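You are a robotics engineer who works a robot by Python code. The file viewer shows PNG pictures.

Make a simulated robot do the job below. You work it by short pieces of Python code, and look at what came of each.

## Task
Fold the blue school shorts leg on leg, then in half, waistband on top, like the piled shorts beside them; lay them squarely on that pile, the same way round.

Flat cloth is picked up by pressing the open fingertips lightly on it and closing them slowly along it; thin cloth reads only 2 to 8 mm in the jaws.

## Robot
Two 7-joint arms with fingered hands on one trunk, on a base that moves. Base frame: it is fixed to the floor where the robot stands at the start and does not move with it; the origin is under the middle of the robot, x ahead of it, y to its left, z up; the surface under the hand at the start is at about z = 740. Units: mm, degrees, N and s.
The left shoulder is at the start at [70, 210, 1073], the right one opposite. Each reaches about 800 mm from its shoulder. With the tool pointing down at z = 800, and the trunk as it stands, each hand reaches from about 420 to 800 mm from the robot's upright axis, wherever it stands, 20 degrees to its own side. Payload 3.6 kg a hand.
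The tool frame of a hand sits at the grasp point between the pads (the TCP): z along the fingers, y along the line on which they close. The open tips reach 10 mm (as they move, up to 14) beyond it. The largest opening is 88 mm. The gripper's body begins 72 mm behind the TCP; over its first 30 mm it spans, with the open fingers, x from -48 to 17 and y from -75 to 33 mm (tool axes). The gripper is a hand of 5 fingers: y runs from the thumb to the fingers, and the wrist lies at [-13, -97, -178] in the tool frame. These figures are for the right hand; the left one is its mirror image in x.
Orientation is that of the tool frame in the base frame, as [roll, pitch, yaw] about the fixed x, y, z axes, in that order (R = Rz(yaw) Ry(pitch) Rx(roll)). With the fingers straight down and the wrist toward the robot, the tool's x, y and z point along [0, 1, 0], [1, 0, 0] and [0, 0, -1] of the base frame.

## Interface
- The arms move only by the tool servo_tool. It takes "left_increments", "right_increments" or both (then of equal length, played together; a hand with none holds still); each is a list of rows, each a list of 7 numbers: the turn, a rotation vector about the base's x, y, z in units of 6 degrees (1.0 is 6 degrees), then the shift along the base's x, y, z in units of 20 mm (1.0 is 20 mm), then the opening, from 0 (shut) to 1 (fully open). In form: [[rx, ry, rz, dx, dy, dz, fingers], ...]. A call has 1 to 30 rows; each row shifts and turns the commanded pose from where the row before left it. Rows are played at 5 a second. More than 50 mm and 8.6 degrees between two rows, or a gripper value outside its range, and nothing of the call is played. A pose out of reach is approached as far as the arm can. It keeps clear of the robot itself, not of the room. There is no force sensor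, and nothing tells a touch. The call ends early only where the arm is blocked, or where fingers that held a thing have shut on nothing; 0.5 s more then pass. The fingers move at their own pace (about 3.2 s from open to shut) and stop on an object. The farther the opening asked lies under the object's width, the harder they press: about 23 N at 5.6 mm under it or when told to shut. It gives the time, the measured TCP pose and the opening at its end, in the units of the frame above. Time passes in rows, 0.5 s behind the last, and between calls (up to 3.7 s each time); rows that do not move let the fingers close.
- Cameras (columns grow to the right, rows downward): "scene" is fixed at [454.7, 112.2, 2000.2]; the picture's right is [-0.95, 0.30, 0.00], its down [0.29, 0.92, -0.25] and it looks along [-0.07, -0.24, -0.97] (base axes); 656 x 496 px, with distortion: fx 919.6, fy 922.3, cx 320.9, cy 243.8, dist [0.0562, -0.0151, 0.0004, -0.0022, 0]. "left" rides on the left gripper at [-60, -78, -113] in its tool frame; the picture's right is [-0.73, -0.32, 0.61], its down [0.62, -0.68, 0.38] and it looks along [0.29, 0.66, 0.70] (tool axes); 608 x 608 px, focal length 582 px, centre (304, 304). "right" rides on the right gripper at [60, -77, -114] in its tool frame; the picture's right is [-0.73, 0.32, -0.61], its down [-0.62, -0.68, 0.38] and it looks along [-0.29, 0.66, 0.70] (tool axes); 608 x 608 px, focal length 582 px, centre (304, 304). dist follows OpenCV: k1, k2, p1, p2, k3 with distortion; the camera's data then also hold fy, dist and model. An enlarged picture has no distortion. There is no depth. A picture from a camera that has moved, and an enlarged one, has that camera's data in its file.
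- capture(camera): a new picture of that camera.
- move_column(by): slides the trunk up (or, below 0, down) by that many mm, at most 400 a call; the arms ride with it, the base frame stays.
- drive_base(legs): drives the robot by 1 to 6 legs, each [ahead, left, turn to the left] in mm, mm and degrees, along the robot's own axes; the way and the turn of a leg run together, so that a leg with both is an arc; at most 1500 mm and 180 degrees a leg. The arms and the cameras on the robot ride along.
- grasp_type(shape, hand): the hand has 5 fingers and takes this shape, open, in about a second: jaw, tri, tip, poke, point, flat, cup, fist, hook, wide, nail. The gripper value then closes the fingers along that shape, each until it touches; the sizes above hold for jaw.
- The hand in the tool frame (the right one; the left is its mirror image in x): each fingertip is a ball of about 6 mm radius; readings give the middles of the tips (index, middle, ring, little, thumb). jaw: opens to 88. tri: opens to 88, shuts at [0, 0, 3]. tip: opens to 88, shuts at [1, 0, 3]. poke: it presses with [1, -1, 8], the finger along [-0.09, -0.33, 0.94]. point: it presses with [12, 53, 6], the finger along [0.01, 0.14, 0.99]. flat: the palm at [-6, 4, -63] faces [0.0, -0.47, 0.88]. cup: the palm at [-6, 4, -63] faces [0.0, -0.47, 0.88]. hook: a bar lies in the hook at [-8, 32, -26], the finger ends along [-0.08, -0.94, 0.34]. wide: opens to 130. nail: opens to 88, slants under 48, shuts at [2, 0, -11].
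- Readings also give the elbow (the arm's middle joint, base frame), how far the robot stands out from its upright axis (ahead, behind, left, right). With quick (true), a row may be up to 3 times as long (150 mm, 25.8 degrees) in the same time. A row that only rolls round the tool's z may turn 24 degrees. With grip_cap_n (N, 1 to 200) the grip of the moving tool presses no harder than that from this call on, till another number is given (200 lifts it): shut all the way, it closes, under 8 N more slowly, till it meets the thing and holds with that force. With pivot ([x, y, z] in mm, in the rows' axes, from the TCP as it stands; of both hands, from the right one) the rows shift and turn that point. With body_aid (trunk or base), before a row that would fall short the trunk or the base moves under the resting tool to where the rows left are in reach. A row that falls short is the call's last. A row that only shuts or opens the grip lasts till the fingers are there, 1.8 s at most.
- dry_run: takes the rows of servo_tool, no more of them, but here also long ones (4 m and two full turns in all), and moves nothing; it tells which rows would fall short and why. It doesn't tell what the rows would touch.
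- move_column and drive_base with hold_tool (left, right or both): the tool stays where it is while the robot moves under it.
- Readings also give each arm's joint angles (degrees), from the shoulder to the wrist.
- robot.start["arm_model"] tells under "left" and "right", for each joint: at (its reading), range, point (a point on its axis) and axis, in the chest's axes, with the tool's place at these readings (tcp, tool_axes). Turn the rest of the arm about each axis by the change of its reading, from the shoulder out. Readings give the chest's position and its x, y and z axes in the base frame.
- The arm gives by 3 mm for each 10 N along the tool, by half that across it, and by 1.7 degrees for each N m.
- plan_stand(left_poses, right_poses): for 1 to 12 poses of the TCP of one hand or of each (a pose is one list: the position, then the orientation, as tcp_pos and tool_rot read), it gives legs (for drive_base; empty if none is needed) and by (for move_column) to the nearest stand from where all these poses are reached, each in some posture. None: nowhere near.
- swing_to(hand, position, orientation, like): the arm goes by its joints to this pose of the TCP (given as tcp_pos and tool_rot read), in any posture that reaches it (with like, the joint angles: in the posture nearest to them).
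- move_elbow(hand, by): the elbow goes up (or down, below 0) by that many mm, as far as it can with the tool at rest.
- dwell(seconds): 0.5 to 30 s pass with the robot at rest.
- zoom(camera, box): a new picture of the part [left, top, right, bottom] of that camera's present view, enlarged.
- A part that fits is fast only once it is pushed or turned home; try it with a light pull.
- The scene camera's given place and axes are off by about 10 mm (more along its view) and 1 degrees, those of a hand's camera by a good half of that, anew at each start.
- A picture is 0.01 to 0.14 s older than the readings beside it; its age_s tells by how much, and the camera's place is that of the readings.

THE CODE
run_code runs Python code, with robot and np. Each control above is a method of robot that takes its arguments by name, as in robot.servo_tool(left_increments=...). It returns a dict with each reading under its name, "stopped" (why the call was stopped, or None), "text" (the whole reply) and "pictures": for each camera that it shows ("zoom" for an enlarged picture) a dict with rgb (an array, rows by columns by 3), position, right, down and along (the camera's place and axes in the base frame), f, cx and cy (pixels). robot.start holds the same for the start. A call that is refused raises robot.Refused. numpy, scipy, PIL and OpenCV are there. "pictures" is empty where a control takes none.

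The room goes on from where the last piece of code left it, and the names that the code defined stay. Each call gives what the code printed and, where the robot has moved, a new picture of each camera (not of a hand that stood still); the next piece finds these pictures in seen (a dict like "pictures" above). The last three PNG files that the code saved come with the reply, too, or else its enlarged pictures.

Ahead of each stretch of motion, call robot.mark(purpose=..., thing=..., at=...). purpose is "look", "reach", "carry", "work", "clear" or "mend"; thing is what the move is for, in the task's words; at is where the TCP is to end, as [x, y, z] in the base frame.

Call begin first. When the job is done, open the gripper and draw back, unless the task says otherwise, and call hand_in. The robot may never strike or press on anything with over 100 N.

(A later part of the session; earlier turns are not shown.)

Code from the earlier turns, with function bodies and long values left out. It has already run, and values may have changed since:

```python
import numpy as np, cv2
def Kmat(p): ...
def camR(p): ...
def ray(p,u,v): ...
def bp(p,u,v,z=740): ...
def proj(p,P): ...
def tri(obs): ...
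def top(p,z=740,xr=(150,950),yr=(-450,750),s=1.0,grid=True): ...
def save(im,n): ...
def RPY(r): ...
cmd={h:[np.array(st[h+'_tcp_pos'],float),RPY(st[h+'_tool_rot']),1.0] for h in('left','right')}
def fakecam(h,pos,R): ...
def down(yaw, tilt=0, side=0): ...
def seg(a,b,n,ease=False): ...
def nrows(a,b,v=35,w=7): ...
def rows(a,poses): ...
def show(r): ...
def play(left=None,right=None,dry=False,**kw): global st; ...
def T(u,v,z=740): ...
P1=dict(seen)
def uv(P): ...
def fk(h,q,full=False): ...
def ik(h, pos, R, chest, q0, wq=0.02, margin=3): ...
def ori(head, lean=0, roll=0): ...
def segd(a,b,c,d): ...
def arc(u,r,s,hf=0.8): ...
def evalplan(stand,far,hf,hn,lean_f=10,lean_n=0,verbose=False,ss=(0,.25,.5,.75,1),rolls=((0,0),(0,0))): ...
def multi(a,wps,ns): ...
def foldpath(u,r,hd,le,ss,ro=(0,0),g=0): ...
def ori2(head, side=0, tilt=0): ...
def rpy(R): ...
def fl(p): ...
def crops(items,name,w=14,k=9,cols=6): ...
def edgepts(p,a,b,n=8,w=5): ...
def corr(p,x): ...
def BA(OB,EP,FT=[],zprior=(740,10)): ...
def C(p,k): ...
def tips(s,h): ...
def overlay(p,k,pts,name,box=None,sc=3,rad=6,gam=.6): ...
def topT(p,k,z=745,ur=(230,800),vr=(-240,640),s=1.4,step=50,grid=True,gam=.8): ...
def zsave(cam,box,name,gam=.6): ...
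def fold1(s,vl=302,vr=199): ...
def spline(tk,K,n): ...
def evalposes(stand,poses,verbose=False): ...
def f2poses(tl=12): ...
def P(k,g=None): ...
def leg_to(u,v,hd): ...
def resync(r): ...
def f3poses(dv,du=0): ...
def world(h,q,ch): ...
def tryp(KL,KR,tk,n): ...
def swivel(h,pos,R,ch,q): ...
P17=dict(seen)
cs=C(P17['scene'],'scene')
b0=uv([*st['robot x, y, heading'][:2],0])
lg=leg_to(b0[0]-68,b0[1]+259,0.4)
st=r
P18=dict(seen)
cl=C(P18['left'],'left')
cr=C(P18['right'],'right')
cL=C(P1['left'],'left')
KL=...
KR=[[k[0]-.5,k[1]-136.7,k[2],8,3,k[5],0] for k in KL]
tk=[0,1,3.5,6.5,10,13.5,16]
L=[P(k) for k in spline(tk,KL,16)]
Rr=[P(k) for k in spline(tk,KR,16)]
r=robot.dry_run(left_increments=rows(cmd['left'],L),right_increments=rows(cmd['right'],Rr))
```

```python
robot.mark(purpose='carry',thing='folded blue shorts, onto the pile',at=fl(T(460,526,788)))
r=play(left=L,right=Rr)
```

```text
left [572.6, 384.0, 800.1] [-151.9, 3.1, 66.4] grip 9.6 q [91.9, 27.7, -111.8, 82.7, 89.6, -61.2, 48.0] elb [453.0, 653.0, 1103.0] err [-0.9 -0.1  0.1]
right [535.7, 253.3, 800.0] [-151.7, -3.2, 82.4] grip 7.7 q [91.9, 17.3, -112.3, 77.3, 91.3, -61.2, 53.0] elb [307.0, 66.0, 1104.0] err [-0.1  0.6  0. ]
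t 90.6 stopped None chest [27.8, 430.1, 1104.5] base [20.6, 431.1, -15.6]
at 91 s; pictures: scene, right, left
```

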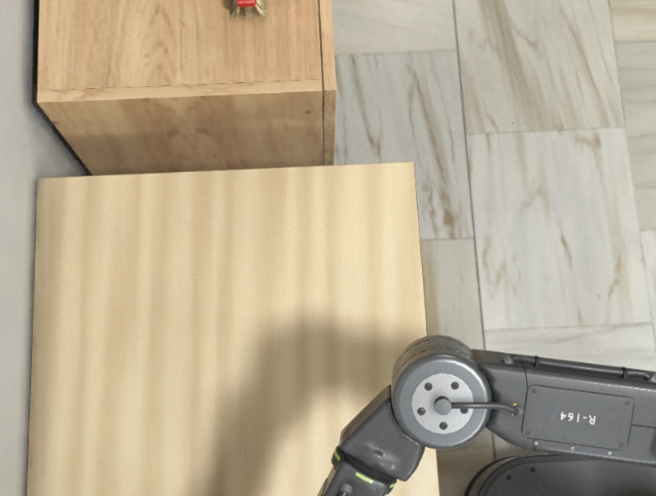

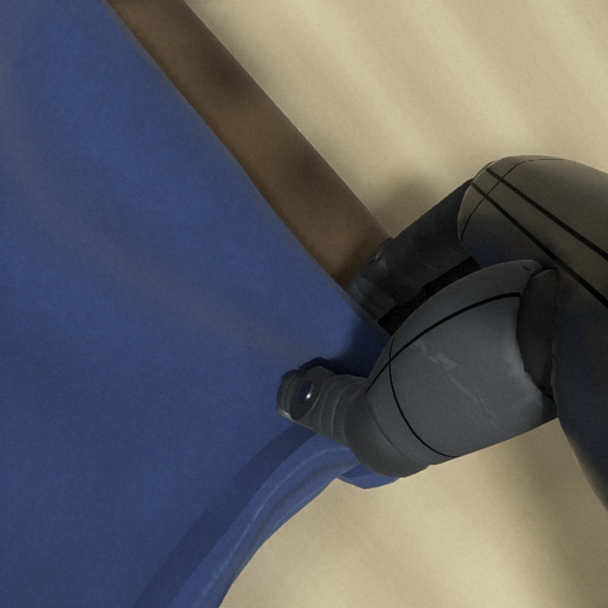

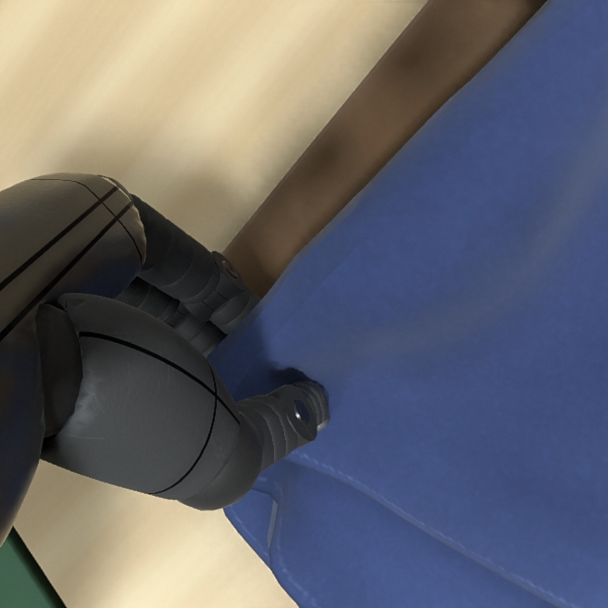

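```python
P19=dict(seen)
cl=C(P19['left'],'left');cr=C(P19['right'],'right')
print('pile',[uv(bp(cl,*p,762)).round().tolist() for p in[(224,252),(427,2)]],[uv(bp(cr,*p,762)).round().tolist() for p in[(183,2),(388,236)]])
for z in(790,800,810): print(z,[uv(bp(cl,*p,z)).round().tolist() for p in[(262,296),(380,170),(545,2),(226,513),(298,606)]],[uv(bp(cr,*p,z)).round().tolist() for p in[(108,2),(240,165),(340,285),(370,488),(222,606)]])
kw=dict(ur=(340,560),vr=(320,640),s=2,step=20)
save(np.hstack([topT(P19[k],k,785,gam=.6,**kw) for k in('left','right')]),'m.png')
```

```text
pile [[510.0, 521.0, 762.0], [514.0, 415.0, 762.0]] [[512.0, 500.0, 762.0], [514.0, 396.0, 762.0]]
790 [[478.0, 514.0, 790.0], [477.0, 465.0, 790.0], [475.0, 407.0, 790.0], [441.0, 567.0, 790.0], [409.0, 568.0, 790.0]] [[480.0, 502.0, 790.0], [478.0, 448.0, 790.0], [477.0, 403.0, 790.0], [441.0, 353.0, 790.0], [390.0, 365.0, 790.0]]
800 [[475.0, 512.0, 800.0], [474.0, 466.0, 800.0], [472.0, 411.0, 800.0], [440.0, 561.0, 800.0], [410.0, 562.0, 800.0]] [[476.0, 498.0, 800.0], [474.0, 448.0, 800.0], [473.0, 405.0, 800.0], [440.0, 359.0, 800.0], [392.0, 370.0, 800.0]]
810 [[471.0, 509.0, 810.0], [470.0, 466.0, 810.0], [468.0, 416.0, 810.0], [439.0, 555.0, 810.0], [410.0, 556.0, 810.0]] [[472.0, 494.0, 810.0], [470.0, 447.0, 810.0], [469.0, 408.0, 810.0], [438.0, 364.0, 810.0], [394.0, 374.0, 810.0]]
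at 91 s; pictures: m.png
```

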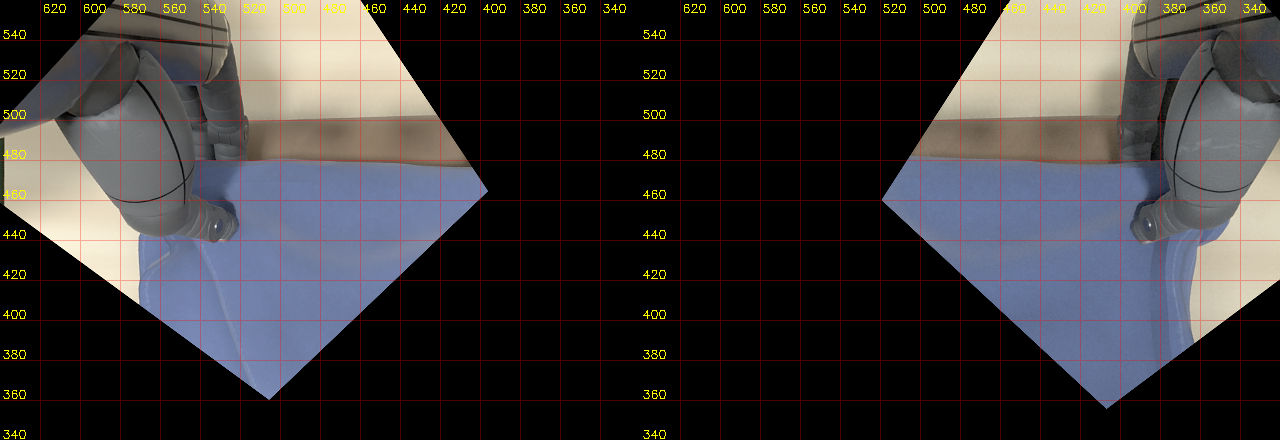

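```python
pk=[T(505,360,785),T(505,565,785),T(335,595,770),T(305,495,780),T(305,358,780)]
for kl,kr in (([380,560,1000,-12,-3,-15,1],[380,340,1000,12,3,-15,1]),([380,580,1000,-20,-3,-20,1],[380,330,1000,20,3,-20,1]),([370,570,1020,-8,-3,-22,1],[370,340,1020,8,3,-22,1])):
    for h,k in(('left',kl),('right',kr)):
        w=P(k); print(h,proj(C(fakecam(h,w[0],w[1]),h),pk).round().tolist())
def plan_release(kl,kr):
    KL=[[447,526,800,-8,-3,-28,0],[450,526,797,-8,-3,-28,0],[460,526,787,-8,-3,-28,0],[462,526,786,-8,-3,-27,0],[467,526,786.5,-8,-3,-24,.2],[486,526,789,-8,-3,-15,.66],[492,527,805,-8,-3,-12,.78],[485,535,860,-9,-3,-12,.9],[430,560,950,-12,-3,-16,1],kl]
    KR=[[k[0]-.5,k[1]-136.7,k[2],-k[3],-k[4],k[5],k[6]] for k in KL[:-3]]+[[485,382,860,9,3,-12,.9],[430,355,950,12,3,-16,1],kr]
    tk=[0,1,3,4,7,14,17,20,24,28]
    return [P(k) for k in spline(tk,KL,28)],[P(k) for k in spline(tk,KR,28)]
L,Rr=plan_release([385,575,1000,-15,-3,-20,1],[385,335,1000,15,3,-20,1])
r=robot.dry_run(left_increments=rows(cmd['left'],L),right_increments=rows(cmd['right'],Rr)); print(r['text'][:400])
```

```text
left [[535.0, 69.0], [327.0, 309.0], [491.0, 537.0], [668.0, 452.0], [877.0, 247.0]]
right [[255.0, 278.0], [47.0, 33.0], [-276.0, 130.0], [-193.0, 311.0], [5.0, 507.0]]
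left [[477.0, 18.0], [308.0, 282.0], [504.0, 475.0], [659.0, 362.0], [818.0, 140.0]]
right [[286.0, 260.0], [120.0, -5.0], [-188.0, 50.0], [-141.0, 227.0], [10.0, 441.0]]
left [[532.0, 23.0], [318.0, 252.0], [462.0, 465.0], [624.0, 393.0], [825.0, 216.0]]
right [[274.0, 234.0], [61.0, 1.0], [-221.0, 121.0], [-129.0, 285.0], [57.0, 452.0]]
every row is in reach
left fingertips at the last pose, as now bent (base frame): [[536.0, 441.0, 992.0], [540.0, 453.0, 992.0], [545.0, 465.0, 996.0], [556.0, 474.0, 1004.0], [526.0, 448.0, 1001.0]]
right fingertips at the last pose, as now bent (base frame): [[473.0, 220.0, 992.0], [471.0, 208.0, 992.0], [467.0, 195.0, 995.0], [471.0, 181.0, 1004.0], [459.0, 220.0, 1001.0]]
at 91 s; pictures: scene
```

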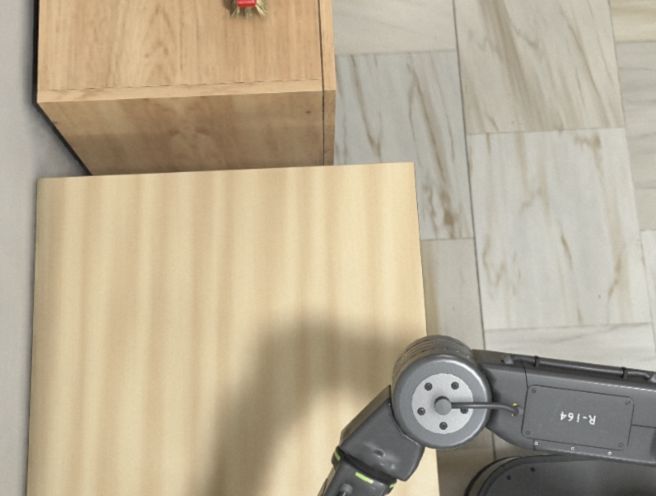

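```python
print(uv(st['left_tcp_pos']),uv(st['right_tcp_pos']),uv(cmd['left'][0]),uv(cmd['right'][0]))
def plan_release(kl,kr):
    KL=[[447,526,800,-8,-3,-28,0],[450,526,797,-8,-3,-28,0],[460,526,787,-8,-3,-28,0],[462,526,786,-8,-3,-27,0],[467,526,786.5,-8,-3,-24,.2],[486,526,789,-8,-3,-15,.66],[492,527,805,-8,-3,-12,.78]]
    KR=[[k[0]-.5,k[1]-136.7,k[2],-k[3],-k[4],k[5],k[6]] for k in KL]
    for K,ke,km in((KL,kl,[485,527,860,-7,-3,-12,.9]),(KR,kr,[485,375,860,9,3,-12,.9])):
        K+=[km,list((np.array(km)+np.array(ke))/2+[0,0,12,0,0,0,.05]),ke]
    tk=[0,1,3,4,7,14,17,20,24.5,30]
    return [P(k) for k in spline(tk,KL,30)],[P(k) for k in spline(tk,KR,30)]
for kl,kr in (([345,490,1030,10,-3,-22,1],[345,300,1000,22,3,-22,1]),([350,500,1030,6,-3,-25,1],[360,290,1000,28,3,-25,1]),([365,490,1020,8,-3,-26,1],[370,290,980,30,3,-25,1])):
    for h,k in(('left',kl),('right',kr)):
        w=P(k); print(h,proj(C(fakecam(h,w[0],w[1]),h),pk).round().tolist())
    L,Rr=plan_release(kl,kr)
    r=robot.dry_run(left_increments=rows(cmd['left'],L),right_increments=rows(cmd['right'],Rr)); print(r['text'].split('\nleft fingertips')[0])
```

```text
[446.1 525.6 800.1] [446.3 389.8 800. ] [447. 526. 800.] [446.5 389.3 800. ]
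left [[517.0, 94.0], [266.0, 246.0], [327.0, 471.0], [473.0, 458.0], [694.0, 365.0]]
right [[316.0, 197.0], [166.0, -69.0], [-122.0, -33.0], [-83.0, 133.0], [50.0, 345.0]]
every row is in reach
left [[499.0, 72.0], [256.0, 243.0], [337.0, 464.0], [483.0, 439.0], [694.0, 328.0]]
right [[324.0, 194.0], [203.0, -87.0], [-87.0, -77.0], [-69.0, 89.0], [37.0, 313.0]]
every row is in reach
left [[503.0, 86.0], [247.0, 254.0], [324.0, 483.0], [474.0, 465.0], [693.0, 362.0]]
right [[330.0, 196.0], [212.0, -102.0], [-95.0, -105.0], [-85.0, 70.0], [19.0, 311.0]]
every row is in reach
at 91 s; pictures: scene
```

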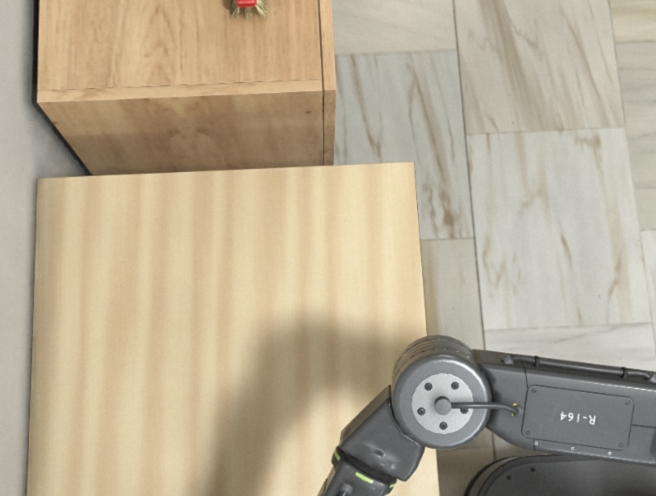

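```python
kl,kr=[342,515,1030,6,-3,-22,1],[335,345,1020,2,3,-24,1]
for h,k in(('left',kl),('right',kr)):
    w=P(k); print(h,proj(C(fakecam(h,w[0],w[1]),h),pk).round().tolist())
L,Rr=plan_release(kl,kr)
camc=lambda w,s: w[0]+w[1].apply([67*s,-93,-130])
print('camera gap',np.round([np.linalg.norm(camc(a,-1)-camc(b,1)) for a,b in zip(L,Rr)]))
r=robot.dry_run(left_increments=rows(cmd['left'],L),right_increments=rows(cmd['right'],Rr)); print(r['text'].split('\nleft fingertips')[0])
gap=[np.linalg.norm(camc(a,-1)-camc(b,1)) for a,b in zip(L,Rr)]
ok='every row' in r['text'] and min(gap)>=gap[0]-2
print(ok)
if ok:
    robot.mark(purpose='carry',thing='folded blue shorts, onto the pile',at=fl(L[3][0]))
    r=play(left=L[:4],right=Rr[:4])
    robot.mark(purpose='clear',thing='folded blue shorts',at=fl(L[-1][0]))
    r=play(left=L[4:],right=Rr[4:])
```

```text
left [[526.0, 67.0], [281.0, 238.0], [360.0, 461.0], [510.0, 435.0], [730.0, 321.0]]
right [[300.0, 183.0], [70.0, -35.0], [-183.0, 110.0], [-73.0, 262.0], [118.0, 407.0]]
camera gap [26. 26. 26. 27. 28. 29. 29. 30. 31. 32. 33. 34. 35. 35. 36. 37. 37. 40.
 47. 53. 54. 53. 51. 49. 49. 49. 50. 50. 51. 52.]
every row is in reach
True
left [587.0, 380.4, 785.6] [-153.0, 3.1, 66.2] grip 9.8 q [89.9, 25.6, -112.7, 77.6, 89.6, -58.4, 45.6] elb [454.0, 642.0, 1097.0] err [-1.   0.4 -0.4]
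right [549.7, 249.8, 786.4] [-153.0, -3.2, 82.5] grip 7.7 q [90.1, 15.2, -113.6, 72.2, 91.5, -58.6, 50.6] elb [312.0, 76.0, 1097.0] err [-0.5  1.2  0.4]
t 92.3 stopped None chest [27.3, 430.3, 1108.0] base [20.6, 431.1, -15.6]
left [469.8, 403.2, 1030.2] [-157.9, 2.9, 80.2] grip 82.0 q [133.7, 35.3, -118.1, 114.2, 107.9, -70.4, 76.5] elb [383.0, 711.0, 1281.0] err [0.3 1.  0.2]
right [416.3, 240.9, 1020.1] [-156.1, -2.9, 76.4] grip 87.4 q [131.3, 33.6, -116.8, 113.8, 109.0, -68.9, 70.2] elb [198.0, 10.0, 1276.0] err [-0.1  0.4  0.1]
t 98.1 stopped None chest [26.4, 430.5, 1107.4] base [20.6, 431.1, -15.6]
at 98 s; pictures: scene, right, left
```

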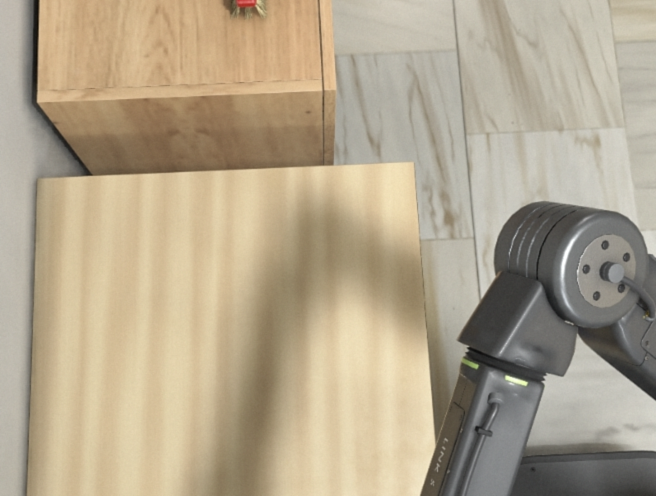

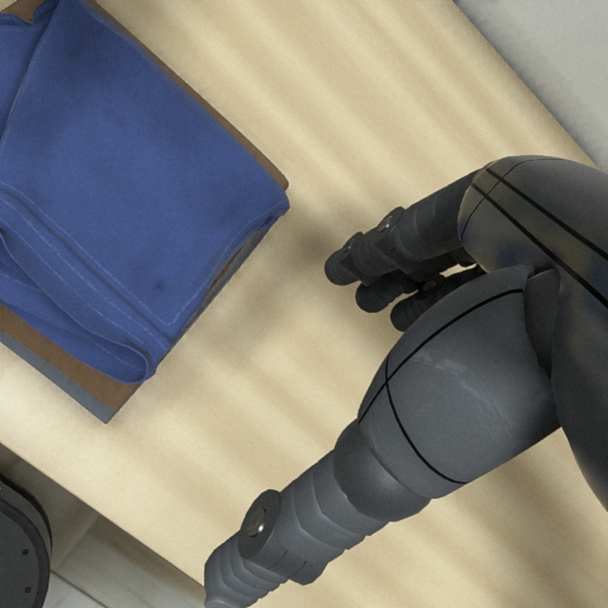

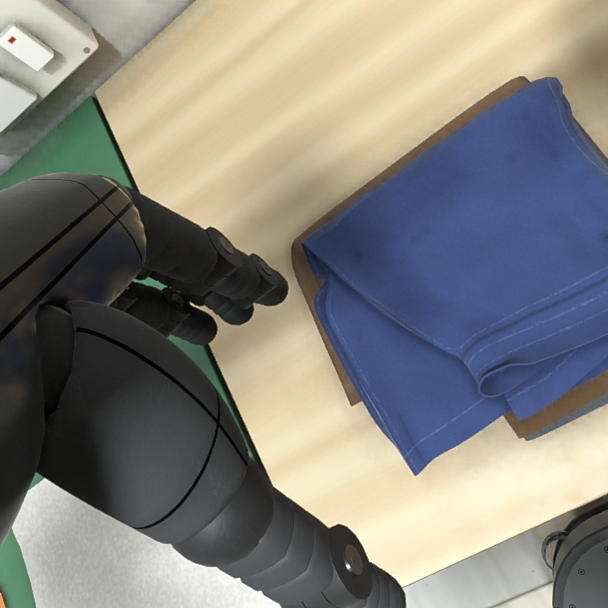

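```python
P20=dict(seen)
kw=dict(ur=(260,560),vr=(320,640),s=1.6,step=20)
save(np.hstack([topT(P1['left'],'left',764,gam=.7,**kw),topT(P20['left'],'left',775,gam=.7,**kw),topT(P20['right'],'right',775,gam=.7,**kw)]),'m.png')
zsave('left',[280,60,608,490],'a.png',.7); zsave('right',[0,0,320,430],'b.png',.7)
cl=C(P20['left'],'left');cr=C(P20['right'],'right')
print('pile waist-left',uv(bp(cl,522,437,764)),'hem',uv(bp(cl,351,406,755)),'far-right',uv(bp(cl,522,76,766)),uv(bp(cr,288,182,766)),'grey near-right',uv(bp(cr,106,423,751)))
print('blue far-right',uv(tri([(cl,553,77),(cr,288,205)])[0]),'far-left',uv(bp(cl,303,244,778)),'hem-left',uv(bp(cl,417,475,762)),'waist-left',uv(bp(cl,520,421,772)),'waist-right',uv(bp(cr,150,380,780)))
```

```text
pile waist-left [299.  492.6 764. ] hem [372.5 588.3 755. ] far-right [508.7 362.5 766. ] [509.6 366.5 766. ] grey near-right [293.1 354.3 751. ]
blue far-right [475.  359.8 809.3] far-left [493.  555.1 778. ] hem-left [308.  567.1 762. ] waist-left [308.4 487.7 772. ] waist-right [330.3 353.3 780. ]
at 98 s; pictures: m.png, a.png, b.png
```

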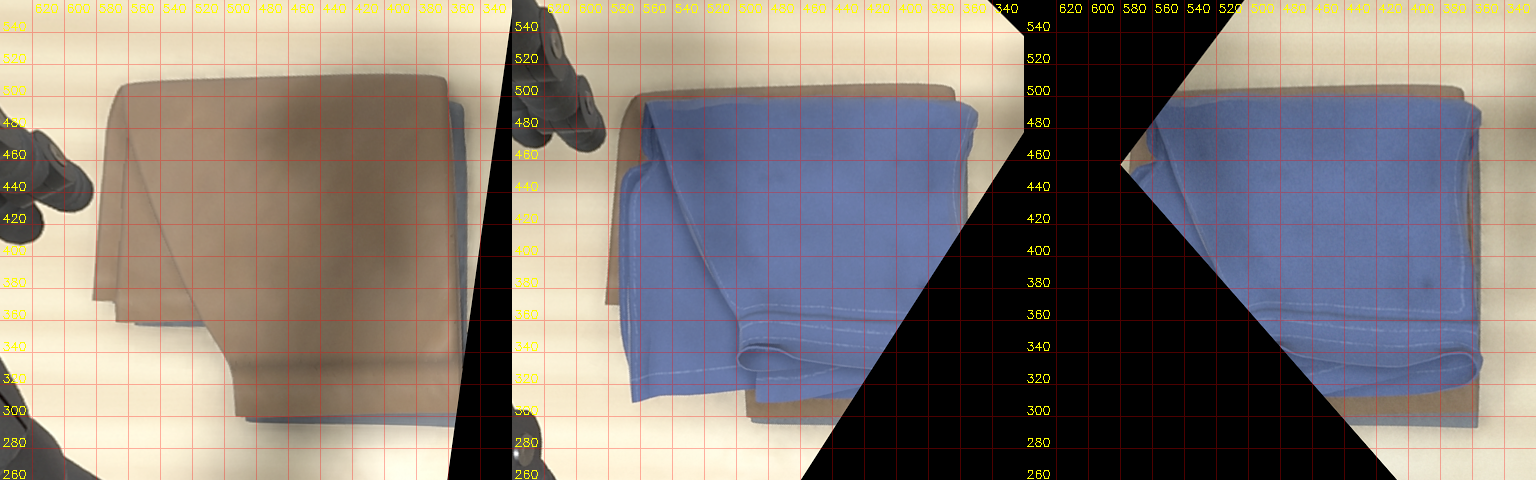

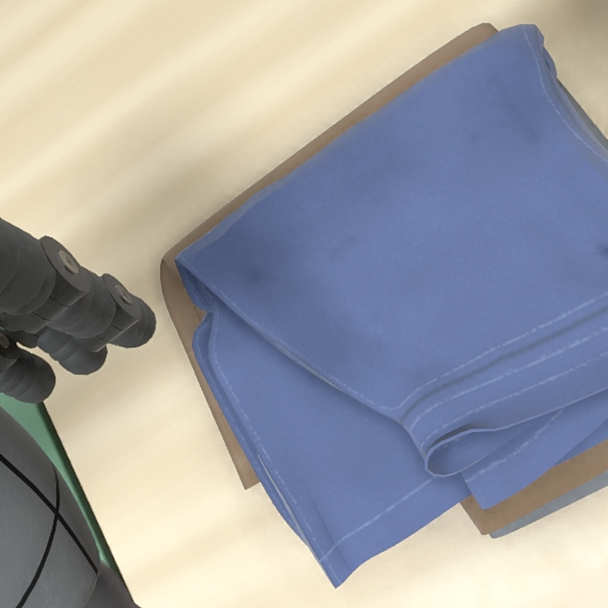

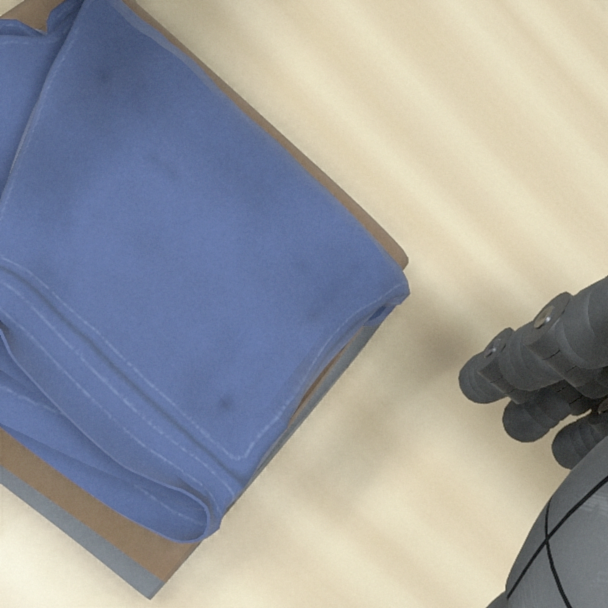

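Request:
hand_in()

```text
Handed in.
```

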